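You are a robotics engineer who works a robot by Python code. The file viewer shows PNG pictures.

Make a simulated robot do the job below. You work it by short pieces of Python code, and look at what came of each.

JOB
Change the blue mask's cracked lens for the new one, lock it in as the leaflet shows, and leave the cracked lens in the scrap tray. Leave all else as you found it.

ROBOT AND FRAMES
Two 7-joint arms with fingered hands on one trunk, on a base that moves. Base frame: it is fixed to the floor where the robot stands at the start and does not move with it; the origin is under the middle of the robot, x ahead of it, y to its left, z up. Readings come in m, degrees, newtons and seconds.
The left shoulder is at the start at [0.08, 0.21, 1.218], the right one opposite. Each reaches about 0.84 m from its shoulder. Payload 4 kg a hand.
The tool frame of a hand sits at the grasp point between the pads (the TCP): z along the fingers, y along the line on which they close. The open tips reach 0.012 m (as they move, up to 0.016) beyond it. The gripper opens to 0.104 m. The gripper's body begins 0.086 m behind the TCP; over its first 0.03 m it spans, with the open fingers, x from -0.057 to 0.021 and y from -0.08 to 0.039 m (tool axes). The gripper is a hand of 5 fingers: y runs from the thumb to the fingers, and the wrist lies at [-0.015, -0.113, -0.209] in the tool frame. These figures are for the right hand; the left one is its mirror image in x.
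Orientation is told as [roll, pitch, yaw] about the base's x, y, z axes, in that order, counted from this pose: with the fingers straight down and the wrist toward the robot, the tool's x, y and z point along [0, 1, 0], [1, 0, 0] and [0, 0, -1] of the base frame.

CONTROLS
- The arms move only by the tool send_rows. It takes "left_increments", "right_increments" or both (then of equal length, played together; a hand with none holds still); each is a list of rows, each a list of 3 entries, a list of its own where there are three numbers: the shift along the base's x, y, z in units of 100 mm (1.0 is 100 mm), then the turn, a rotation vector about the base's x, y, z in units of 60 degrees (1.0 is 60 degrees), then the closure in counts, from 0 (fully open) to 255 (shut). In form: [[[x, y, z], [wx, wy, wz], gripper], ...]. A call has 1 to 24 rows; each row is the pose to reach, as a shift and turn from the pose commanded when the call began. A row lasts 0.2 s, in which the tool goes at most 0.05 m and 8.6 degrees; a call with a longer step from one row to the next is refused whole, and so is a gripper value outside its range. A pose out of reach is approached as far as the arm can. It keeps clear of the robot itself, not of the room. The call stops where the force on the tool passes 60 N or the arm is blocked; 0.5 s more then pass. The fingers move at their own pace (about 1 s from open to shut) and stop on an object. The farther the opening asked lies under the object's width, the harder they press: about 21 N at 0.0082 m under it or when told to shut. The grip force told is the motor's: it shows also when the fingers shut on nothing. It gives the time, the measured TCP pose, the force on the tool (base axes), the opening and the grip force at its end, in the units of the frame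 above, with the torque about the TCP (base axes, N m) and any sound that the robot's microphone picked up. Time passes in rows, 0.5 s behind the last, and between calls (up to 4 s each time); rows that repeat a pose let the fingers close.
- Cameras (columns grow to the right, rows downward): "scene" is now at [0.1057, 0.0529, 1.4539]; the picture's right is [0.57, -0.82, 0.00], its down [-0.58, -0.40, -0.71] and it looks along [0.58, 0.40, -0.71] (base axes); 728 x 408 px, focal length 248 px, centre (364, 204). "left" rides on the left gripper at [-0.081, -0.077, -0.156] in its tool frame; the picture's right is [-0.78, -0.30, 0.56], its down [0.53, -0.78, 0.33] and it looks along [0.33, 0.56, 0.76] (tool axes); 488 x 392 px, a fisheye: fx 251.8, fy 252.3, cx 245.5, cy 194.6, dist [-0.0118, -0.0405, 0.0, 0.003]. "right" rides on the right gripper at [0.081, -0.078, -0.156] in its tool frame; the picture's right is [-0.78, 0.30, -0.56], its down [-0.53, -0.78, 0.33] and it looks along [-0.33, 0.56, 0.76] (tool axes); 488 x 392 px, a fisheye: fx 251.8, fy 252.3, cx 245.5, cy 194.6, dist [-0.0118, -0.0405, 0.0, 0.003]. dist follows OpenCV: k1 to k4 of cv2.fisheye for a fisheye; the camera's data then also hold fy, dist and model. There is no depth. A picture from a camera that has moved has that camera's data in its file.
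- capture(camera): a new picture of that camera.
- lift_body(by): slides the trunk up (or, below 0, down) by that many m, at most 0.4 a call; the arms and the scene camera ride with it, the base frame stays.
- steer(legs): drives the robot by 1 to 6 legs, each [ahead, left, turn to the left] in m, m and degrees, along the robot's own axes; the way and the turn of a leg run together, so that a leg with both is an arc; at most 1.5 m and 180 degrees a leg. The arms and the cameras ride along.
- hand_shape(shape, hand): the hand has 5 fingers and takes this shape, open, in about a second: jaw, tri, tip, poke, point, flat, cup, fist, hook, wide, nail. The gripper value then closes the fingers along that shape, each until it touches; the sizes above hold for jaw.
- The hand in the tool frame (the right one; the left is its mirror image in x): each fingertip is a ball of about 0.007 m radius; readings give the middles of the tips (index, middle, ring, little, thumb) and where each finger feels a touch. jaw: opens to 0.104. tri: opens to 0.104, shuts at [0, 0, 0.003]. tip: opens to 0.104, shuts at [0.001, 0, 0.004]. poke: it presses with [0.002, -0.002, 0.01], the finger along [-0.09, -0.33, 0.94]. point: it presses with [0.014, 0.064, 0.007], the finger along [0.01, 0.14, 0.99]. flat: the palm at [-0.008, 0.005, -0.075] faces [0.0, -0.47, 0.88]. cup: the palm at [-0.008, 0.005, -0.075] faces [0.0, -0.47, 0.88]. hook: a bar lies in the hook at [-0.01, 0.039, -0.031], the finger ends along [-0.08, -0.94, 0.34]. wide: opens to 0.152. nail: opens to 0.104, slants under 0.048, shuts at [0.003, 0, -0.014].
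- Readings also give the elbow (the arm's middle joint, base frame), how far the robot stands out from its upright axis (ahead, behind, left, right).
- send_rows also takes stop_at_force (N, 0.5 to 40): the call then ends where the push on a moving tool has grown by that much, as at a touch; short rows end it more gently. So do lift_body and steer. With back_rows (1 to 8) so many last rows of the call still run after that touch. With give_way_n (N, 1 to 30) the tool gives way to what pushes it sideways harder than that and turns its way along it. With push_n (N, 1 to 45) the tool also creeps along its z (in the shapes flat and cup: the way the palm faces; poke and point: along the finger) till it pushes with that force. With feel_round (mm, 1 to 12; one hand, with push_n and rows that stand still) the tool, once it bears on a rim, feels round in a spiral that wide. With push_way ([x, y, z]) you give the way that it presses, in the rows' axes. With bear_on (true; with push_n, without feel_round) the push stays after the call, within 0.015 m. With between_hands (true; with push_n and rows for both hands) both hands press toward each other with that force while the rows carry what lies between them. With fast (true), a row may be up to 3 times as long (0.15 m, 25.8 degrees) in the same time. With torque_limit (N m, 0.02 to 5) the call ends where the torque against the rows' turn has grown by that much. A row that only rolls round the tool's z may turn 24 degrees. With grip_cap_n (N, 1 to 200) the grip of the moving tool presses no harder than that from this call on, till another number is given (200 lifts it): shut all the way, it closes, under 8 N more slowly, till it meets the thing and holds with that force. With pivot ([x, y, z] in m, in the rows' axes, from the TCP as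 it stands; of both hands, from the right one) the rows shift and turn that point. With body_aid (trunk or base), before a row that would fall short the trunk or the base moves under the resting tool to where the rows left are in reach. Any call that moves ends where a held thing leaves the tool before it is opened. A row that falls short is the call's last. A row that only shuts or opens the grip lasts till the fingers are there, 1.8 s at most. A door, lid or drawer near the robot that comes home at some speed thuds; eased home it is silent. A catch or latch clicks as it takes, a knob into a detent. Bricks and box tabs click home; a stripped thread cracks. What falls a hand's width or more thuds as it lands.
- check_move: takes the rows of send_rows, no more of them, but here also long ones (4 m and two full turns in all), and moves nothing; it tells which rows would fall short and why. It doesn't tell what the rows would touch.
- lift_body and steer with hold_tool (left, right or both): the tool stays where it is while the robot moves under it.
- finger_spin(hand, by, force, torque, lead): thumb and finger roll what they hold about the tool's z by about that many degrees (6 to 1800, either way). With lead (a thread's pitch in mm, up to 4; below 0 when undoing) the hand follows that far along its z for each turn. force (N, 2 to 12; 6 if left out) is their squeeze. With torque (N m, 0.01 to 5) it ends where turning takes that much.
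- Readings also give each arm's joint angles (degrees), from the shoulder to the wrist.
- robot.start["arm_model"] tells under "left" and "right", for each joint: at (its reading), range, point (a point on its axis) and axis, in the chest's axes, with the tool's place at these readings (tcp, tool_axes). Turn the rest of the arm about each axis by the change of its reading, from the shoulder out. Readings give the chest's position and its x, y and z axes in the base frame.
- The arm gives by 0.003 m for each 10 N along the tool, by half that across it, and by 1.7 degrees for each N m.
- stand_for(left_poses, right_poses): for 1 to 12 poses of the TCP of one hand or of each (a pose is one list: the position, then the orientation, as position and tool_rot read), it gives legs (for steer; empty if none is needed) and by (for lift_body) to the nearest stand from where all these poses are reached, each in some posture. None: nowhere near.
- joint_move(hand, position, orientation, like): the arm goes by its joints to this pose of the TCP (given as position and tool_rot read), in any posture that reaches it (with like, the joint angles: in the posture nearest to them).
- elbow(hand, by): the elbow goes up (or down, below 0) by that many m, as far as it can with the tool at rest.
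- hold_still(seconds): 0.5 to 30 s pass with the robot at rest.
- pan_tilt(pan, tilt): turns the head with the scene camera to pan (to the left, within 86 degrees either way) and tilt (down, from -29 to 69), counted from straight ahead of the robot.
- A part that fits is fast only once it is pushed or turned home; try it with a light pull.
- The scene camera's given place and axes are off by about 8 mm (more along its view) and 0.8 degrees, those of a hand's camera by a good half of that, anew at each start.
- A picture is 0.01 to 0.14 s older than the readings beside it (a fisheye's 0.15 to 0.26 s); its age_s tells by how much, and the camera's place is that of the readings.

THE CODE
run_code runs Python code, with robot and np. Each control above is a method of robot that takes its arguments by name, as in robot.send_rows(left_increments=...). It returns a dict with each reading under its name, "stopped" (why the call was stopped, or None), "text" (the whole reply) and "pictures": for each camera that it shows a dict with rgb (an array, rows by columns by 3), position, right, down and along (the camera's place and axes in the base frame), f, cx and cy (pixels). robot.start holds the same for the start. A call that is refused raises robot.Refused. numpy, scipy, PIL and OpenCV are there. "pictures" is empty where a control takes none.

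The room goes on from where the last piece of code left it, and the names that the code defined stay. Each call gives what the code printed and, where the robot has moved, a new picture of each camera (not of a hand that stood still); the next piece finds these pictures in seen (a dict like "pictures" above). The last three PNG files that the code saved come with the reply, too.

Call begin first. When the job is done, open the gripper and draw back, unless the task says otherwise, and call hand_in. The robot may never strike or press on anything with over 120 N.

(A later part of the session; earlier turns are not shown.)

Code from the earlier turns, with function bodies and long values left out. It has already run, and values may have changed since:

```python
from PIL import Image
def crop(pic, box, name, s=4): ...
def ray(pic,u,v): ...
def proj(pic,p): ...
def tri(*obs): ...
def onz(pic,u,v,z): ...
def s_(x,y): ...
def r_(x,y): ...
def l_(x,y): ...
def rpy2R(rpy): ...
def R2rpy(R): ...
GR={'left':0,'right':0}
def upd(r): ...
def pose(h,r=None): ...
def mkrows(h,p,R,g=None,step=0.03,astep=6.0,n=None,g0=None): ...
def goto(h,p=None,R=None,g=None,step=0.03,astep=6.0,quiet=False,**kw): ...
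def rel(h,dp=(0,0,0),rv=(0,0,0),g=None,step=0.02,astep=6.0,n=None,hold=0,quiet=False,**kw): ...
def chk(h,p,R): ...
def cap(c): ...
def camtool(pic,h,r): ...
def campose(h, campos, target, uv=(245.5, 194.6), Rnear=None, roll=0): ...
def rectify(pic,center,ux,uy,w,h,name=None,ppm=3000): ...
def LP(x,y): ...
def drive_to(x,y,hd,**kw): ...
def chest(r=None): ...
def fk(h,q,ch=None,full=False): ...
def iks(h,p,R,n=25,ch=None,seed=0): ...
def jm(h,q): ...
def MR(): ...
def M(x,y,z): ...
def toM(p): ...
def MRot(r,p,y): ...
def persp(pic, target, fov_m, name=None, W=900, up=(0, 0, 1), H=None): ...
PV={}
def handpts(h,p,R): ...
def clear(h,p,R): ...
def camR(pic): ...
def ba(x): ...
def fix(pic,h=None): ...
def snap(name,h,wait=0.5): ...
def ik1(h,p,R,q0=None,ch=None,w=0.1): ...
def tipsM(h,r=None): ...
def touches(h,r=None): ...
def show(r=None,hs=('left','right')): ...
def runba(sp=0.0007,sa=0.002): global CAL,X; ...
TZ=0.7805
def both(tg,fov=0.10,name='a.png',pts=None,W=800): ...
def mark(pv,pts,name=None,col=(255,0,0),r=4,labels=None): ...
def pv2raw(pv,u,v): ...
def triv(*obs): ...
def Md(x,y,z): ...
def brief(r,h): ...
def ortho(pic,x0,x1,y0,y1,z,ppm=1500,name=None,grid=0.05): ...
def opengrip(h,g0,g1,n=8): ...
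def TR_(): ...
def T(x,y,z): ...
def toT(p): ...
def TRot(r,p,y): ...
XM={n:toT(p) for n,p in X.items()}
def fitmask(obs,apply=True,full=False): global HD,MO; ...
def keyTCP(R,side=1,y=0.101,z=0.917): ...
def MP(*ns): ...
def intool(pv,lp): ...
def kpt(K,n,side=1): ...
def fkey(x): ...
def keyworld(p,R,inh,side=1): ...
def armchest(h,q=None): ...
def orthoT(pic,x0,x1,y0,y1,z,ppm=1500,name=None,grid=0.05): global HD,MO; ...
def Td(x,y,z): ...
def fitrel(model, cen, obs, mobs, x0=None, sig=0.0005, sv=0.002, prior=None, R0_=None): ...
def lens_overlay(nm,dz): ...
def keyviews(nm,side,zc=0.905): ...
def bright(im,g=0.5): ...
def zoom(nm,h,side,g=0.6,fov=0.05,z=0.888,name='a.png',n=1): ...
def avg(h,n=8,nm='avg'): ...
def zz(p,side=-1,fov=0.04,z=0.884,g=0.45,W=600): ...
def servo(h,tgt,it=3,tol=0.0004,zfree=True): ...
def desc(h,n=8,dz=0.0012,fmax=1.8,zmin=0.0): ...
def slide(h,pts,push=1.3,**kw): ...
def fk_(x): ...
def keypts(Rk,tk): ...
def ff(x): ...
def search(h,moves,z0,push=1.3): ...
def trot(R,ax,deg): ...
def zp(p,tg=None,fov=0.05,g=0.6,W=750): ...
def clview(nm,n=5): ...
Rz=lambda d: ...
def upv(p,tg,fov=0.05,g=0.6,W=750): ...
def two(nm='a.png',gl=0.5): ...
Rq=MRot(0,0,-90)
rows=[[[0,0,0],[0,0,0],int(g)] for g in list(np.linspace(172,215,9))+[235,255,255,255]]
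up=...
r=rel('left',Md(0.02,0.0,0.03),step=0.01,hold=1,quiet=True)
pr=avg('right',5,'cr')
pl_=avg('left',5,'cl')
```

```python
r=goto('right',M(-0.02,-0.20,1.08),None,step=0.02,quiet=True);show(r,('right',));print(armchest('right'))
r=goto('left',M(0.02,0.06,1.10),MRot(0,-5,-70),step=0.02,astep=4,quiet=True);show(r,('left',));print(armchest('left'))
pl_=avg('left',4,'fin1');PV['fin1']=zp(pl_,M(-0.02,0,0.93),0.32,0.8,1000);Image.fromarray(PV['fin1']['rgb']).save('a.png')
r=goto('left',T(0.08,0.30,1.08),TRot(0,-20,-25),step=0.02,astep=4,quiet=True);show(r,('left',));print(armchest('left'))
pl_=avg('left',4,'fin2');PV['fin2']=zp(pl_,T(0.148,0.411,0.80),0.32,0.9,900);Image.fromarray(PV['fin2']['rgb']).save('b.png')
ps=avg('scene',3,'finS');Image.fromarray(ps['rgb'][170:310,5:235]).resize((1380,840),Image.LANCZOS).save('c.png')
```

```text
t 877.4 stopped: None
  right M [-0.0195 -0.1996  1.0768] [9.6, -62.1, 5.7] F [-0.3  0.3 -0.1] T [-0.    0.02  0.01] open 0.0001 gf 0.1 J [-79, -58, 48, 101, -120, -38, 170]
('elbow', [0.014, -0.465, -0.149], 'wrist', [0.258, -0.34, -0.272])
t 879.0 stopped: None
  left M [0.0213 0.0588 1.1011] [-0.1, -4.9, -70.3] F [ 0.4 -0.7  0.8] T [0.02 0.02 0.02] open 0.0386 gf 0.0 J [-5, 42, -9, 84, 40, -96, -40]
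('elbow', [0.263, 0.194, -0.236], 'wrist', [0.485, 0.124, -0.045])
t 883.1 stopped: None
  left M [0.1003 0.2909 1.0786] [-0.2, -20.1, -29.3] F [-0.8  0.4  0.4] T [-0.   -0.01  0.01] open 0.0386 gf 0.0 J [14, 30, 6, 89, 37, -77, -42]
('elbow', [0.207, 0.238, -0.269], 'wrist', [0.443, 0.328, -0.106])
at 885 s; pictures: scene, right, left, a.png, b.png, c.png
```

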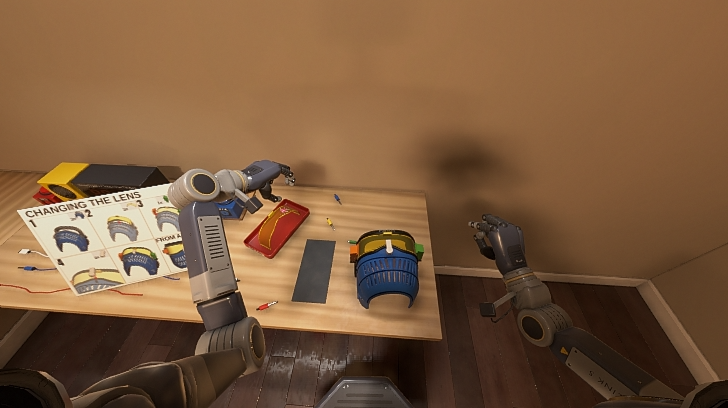

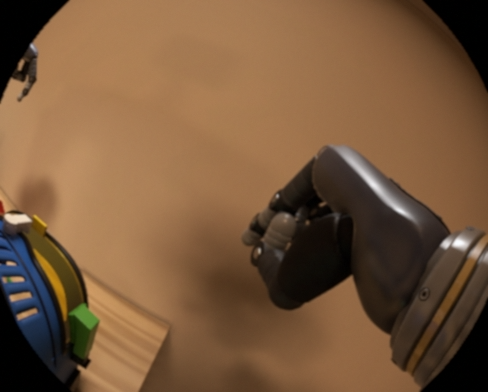

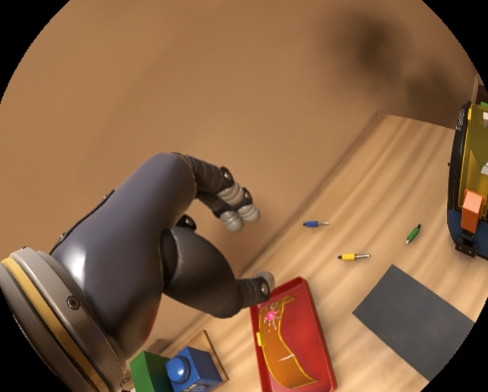

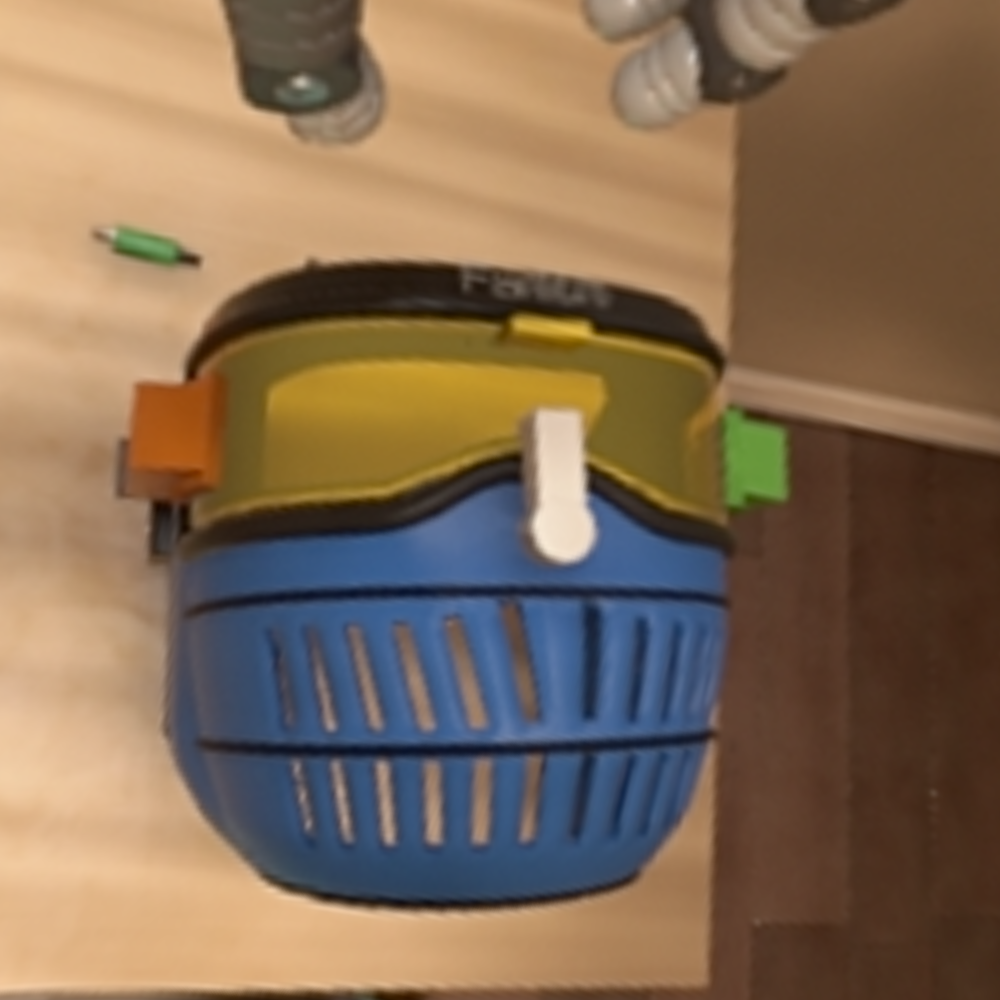

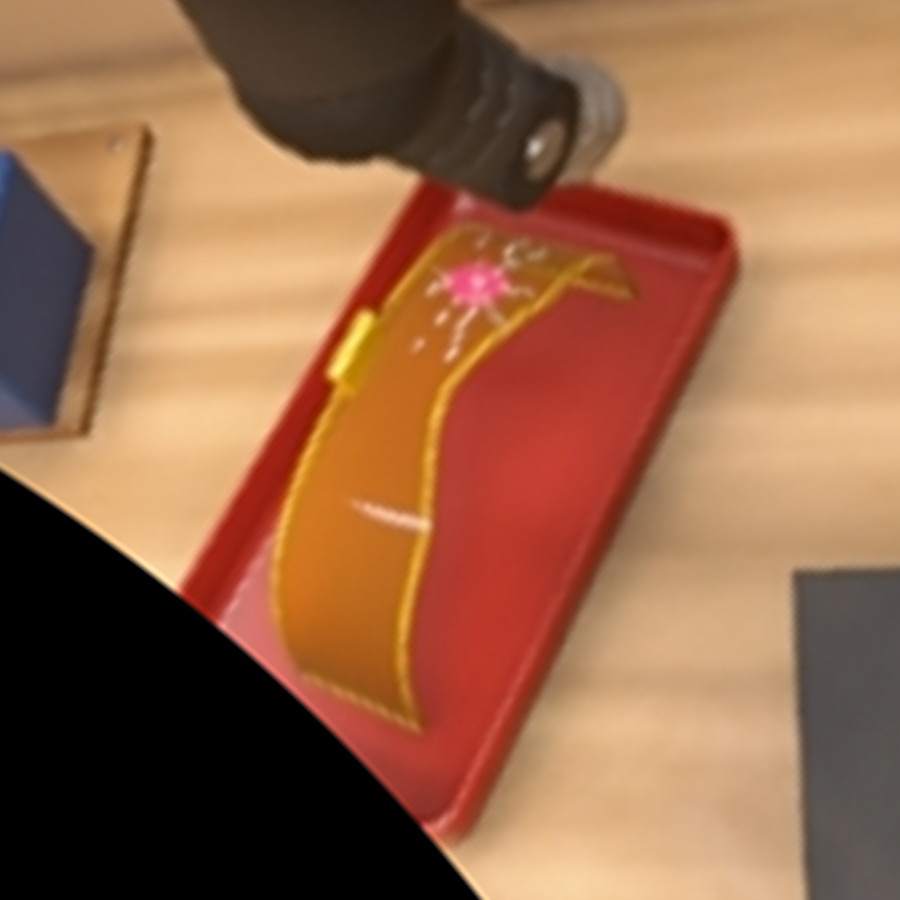

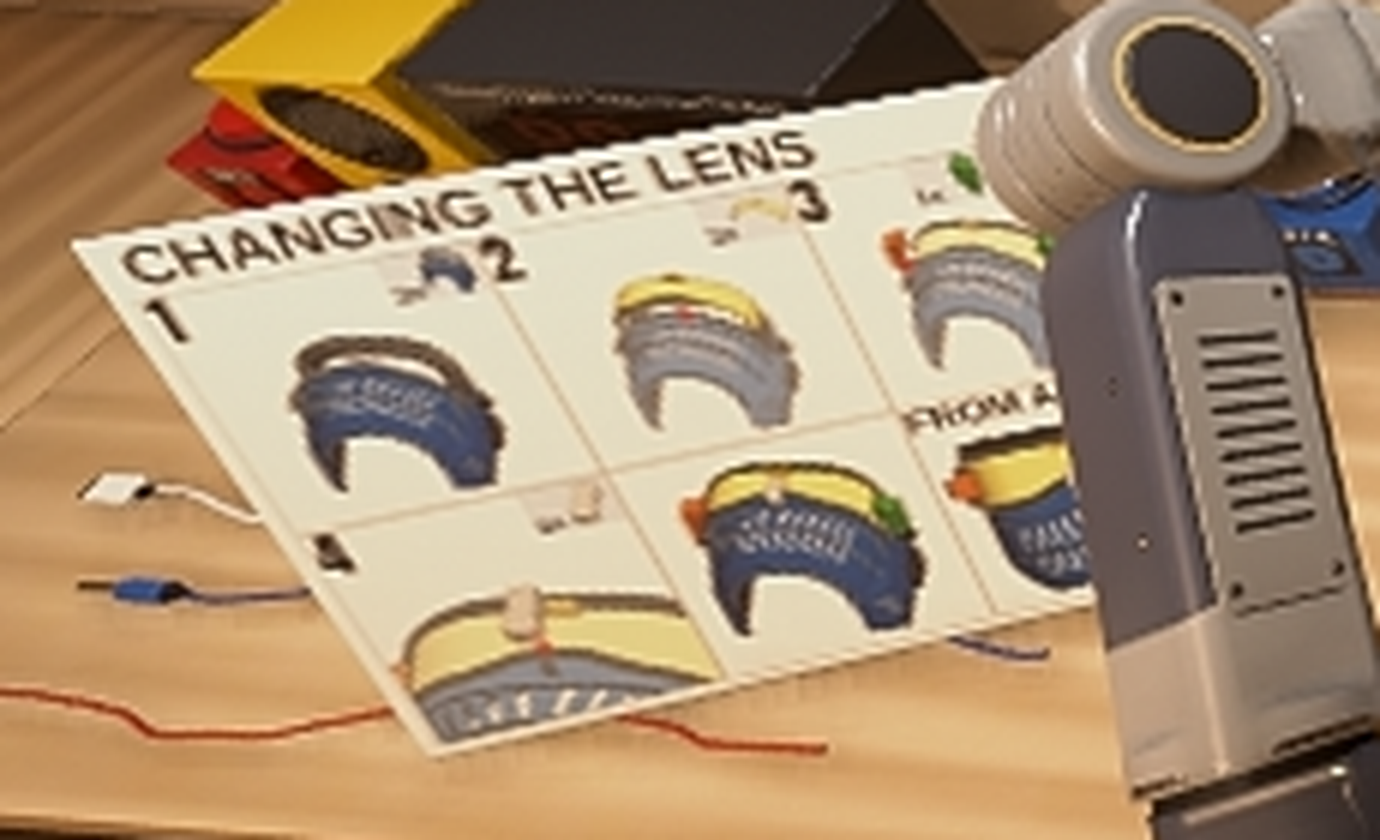

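```python
r=upd(robot.hand_shape(shape='jaw',hand='right'));GR['right']=0
r=upd(robot.hand_shape(shape='jaw',hand='left'));GR['left']=0
r=goto('right',M(-0.07,-0.26,1.08),None,g=0,step=0.02,quiet=True);show(r,('right',));print(armchest('right'))
r=goto('left',T(-0.06,0.40,1.12),TRot(0,-35,-10),g=0,step=0.02,astep=4,quiet=True);show(r,('left',));print(armchest('left'))
ps=avg('scene',3,'finS')
s0=robot.start['pictures']['scene']
print(r['text'])
```

```text
t 888.0 stopped: None
  right M [-0.0448 -0.2267  1.0811] [9.5, -62.1, 5.2] F [-0.7 -0.1  0.8] T [0.02 0.02 0.  ] open 0.0968 gf 0.1 J [-79, -66, 42, 102, -116, -46, 172]
   + right hand out of reach, approached as far as the arm can row 3 (row 3: joint 2, 7 at its end (1 is at the shoulder); short by 0.021 m and 1.0 degrees)
('elbow', [0.009, -0.485, -0.107], 'wrist', [0.233, -0.366, -0.269])
t 890.7 stopped: None
  left M [-0.0311  0.4029  1.1226] [-0.2, -35.1, -14.3] F [-0.4  0.8 -0.1] T [ 0.02 -0.03 -0.02] open 0.1039 gf 0.1 J [28, 9, 21, 115, 57, -80, -50]
('elbow', [0.108, 0.216, -0.298], 'wrist', [0.257, 0.402, -0.115])
clock: 890.7
left_position: [0.5314, 0.6572, 1.1226]
left_tool_rot: [-0.2, -35.1, 1.8]
left_force: [-0.6, 0.7, -0.1]
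left_torque: [0.03, -0.02, -0.02]
left_opening: 0.1039
left_gripper_force: 0.1
left_shape: jaw
left_fingertips: [[-0.0058, 0.0583, 0.003], [0.0108, 0.0585, 0.0035], [0.0268, 0.0591, -0.0008], [0.0422, 0.0537, -0.0173], [-0.0005, -0.0589, 0.002]]
left_joint angles: [28.5, 9.2, 20.6, 115.0, 56.8, -79.9, -49.5]
left_elbow: [0.2243, 0.4471, 1.0468]
right_position: [0.6923, 0.0481, 1.0808]
right_tool_rot: [9.5, -62.1, 21.4]
right_force: [0.5, -0.2, 0.4]
right_torque: [0.0, -0.02, 0.03]
right_opening: 0.0968
right_gripper_force: 0.1
right_shape: jaw
right_fingertips: [[0.0064, 0.0552, 0.0034], [-0.0106, 0.0589, 0.0044], [-0.0275, 0.0592, -0.0006], [-0.0434, 0.0555, -0.0175], [0.0004, -0.0592, 0.0007]]
right_joint angles: [-78.8, -66.4, 42.5, 101.9, -116.2, -45.9, 172.6]
right_elbow: [0.3058, -0.2548, 1.2402]
left joints allow a turn about the tool's z of: [190.0, -290.0]
trunk travel left (down, up): [-0.72, 0.12]
robot x, y, heading: [0.1695, 0.2118, 15.0]
stands out: [0.528, 0.27, 0.46, 0.555]
chest position: [0.1727, 0.2097, 1.3458]
chest axes: [[0.9664, 0.2569, -0.0011], [-0.2569, 0.9664, 0.0004], [0.0012, -0.0001, 1.0]]
head pan, tilt: [0.0, 50.1]
at 894 s; pictures: scene, right, left
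```

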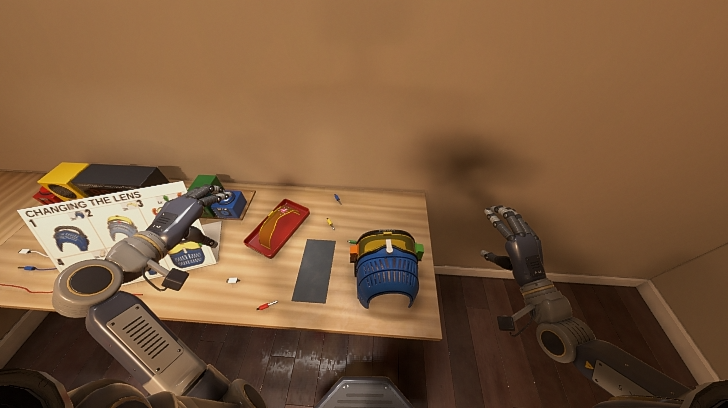

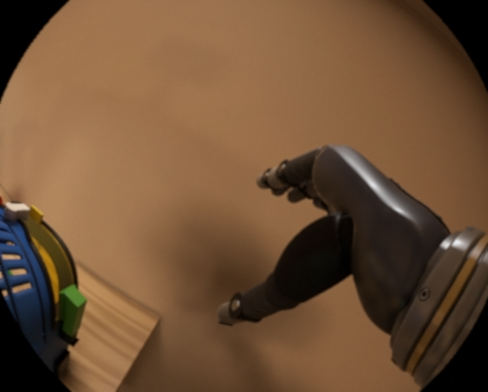

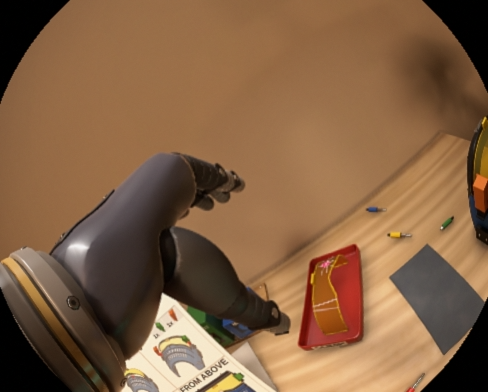

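```python
a_=orthoT(s0,-0.25,0.40,-0.22,0.95,TZ+0.005,ppm=1000,grid=0.1)
b_=orthoT(ps,-0.25,0.40,-0.22,0.95,TZ+0.005,ppm=1000,grid=0.1)
g_=lambda x:np.asarray(x['rgb'] if isinstance(x,dict) else x)
Image.fromarray(np.vstack([g_(a_),g_(b_)])).save('a.png')
```

```text
at 894 s; pictures: a.png
```

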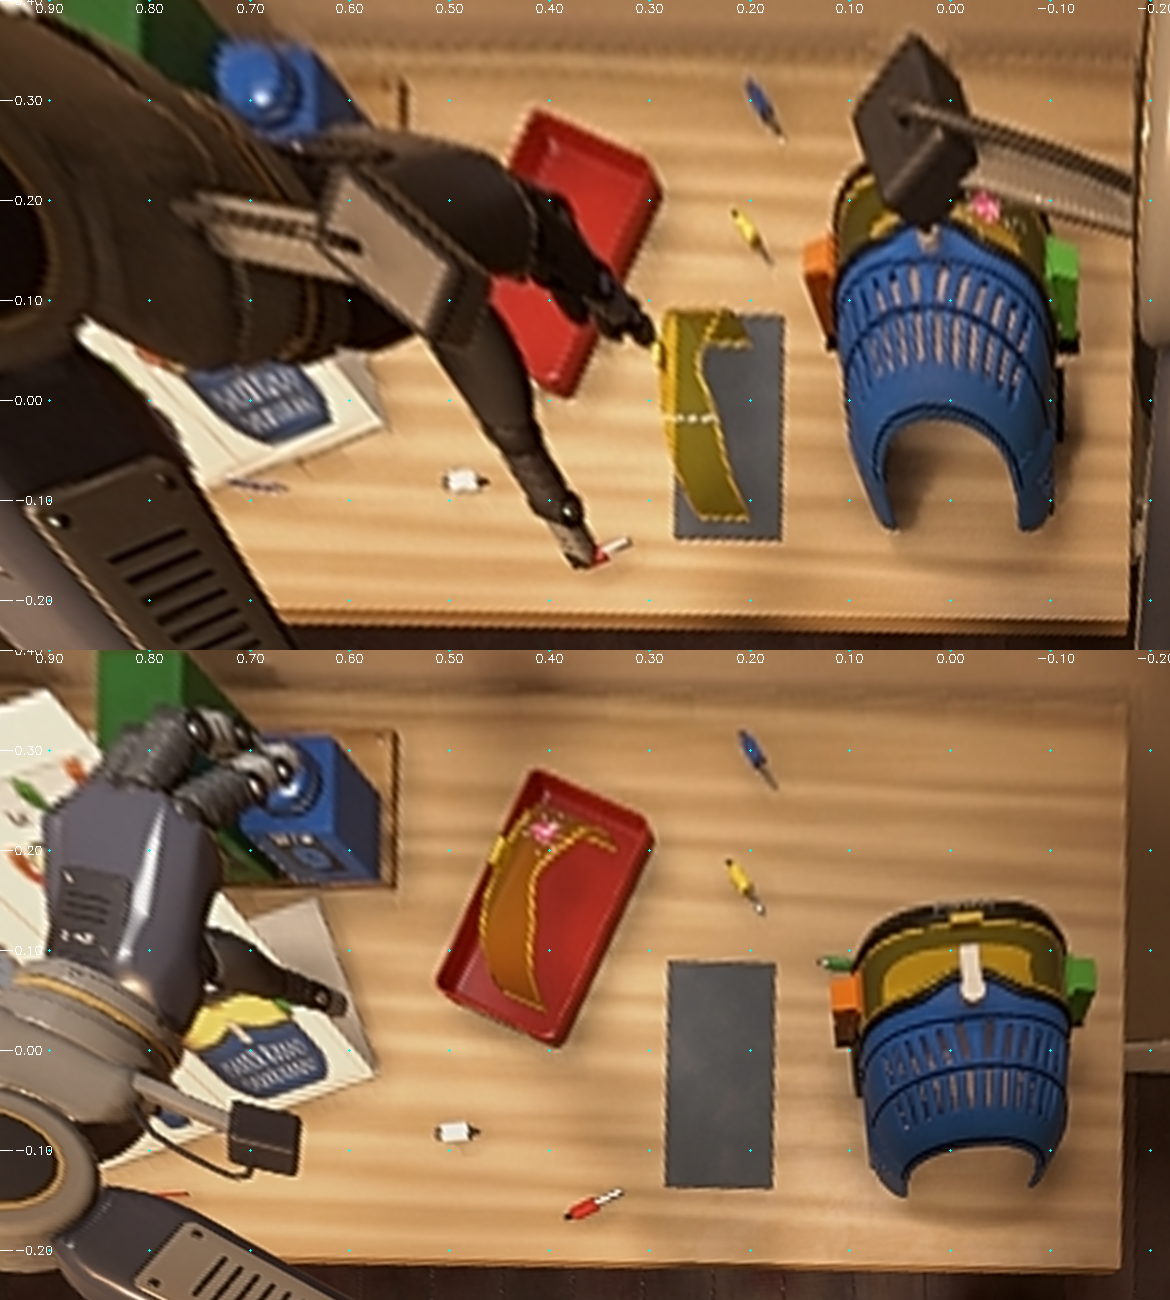

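Request:
hand_in()

```text
Handed in.
```

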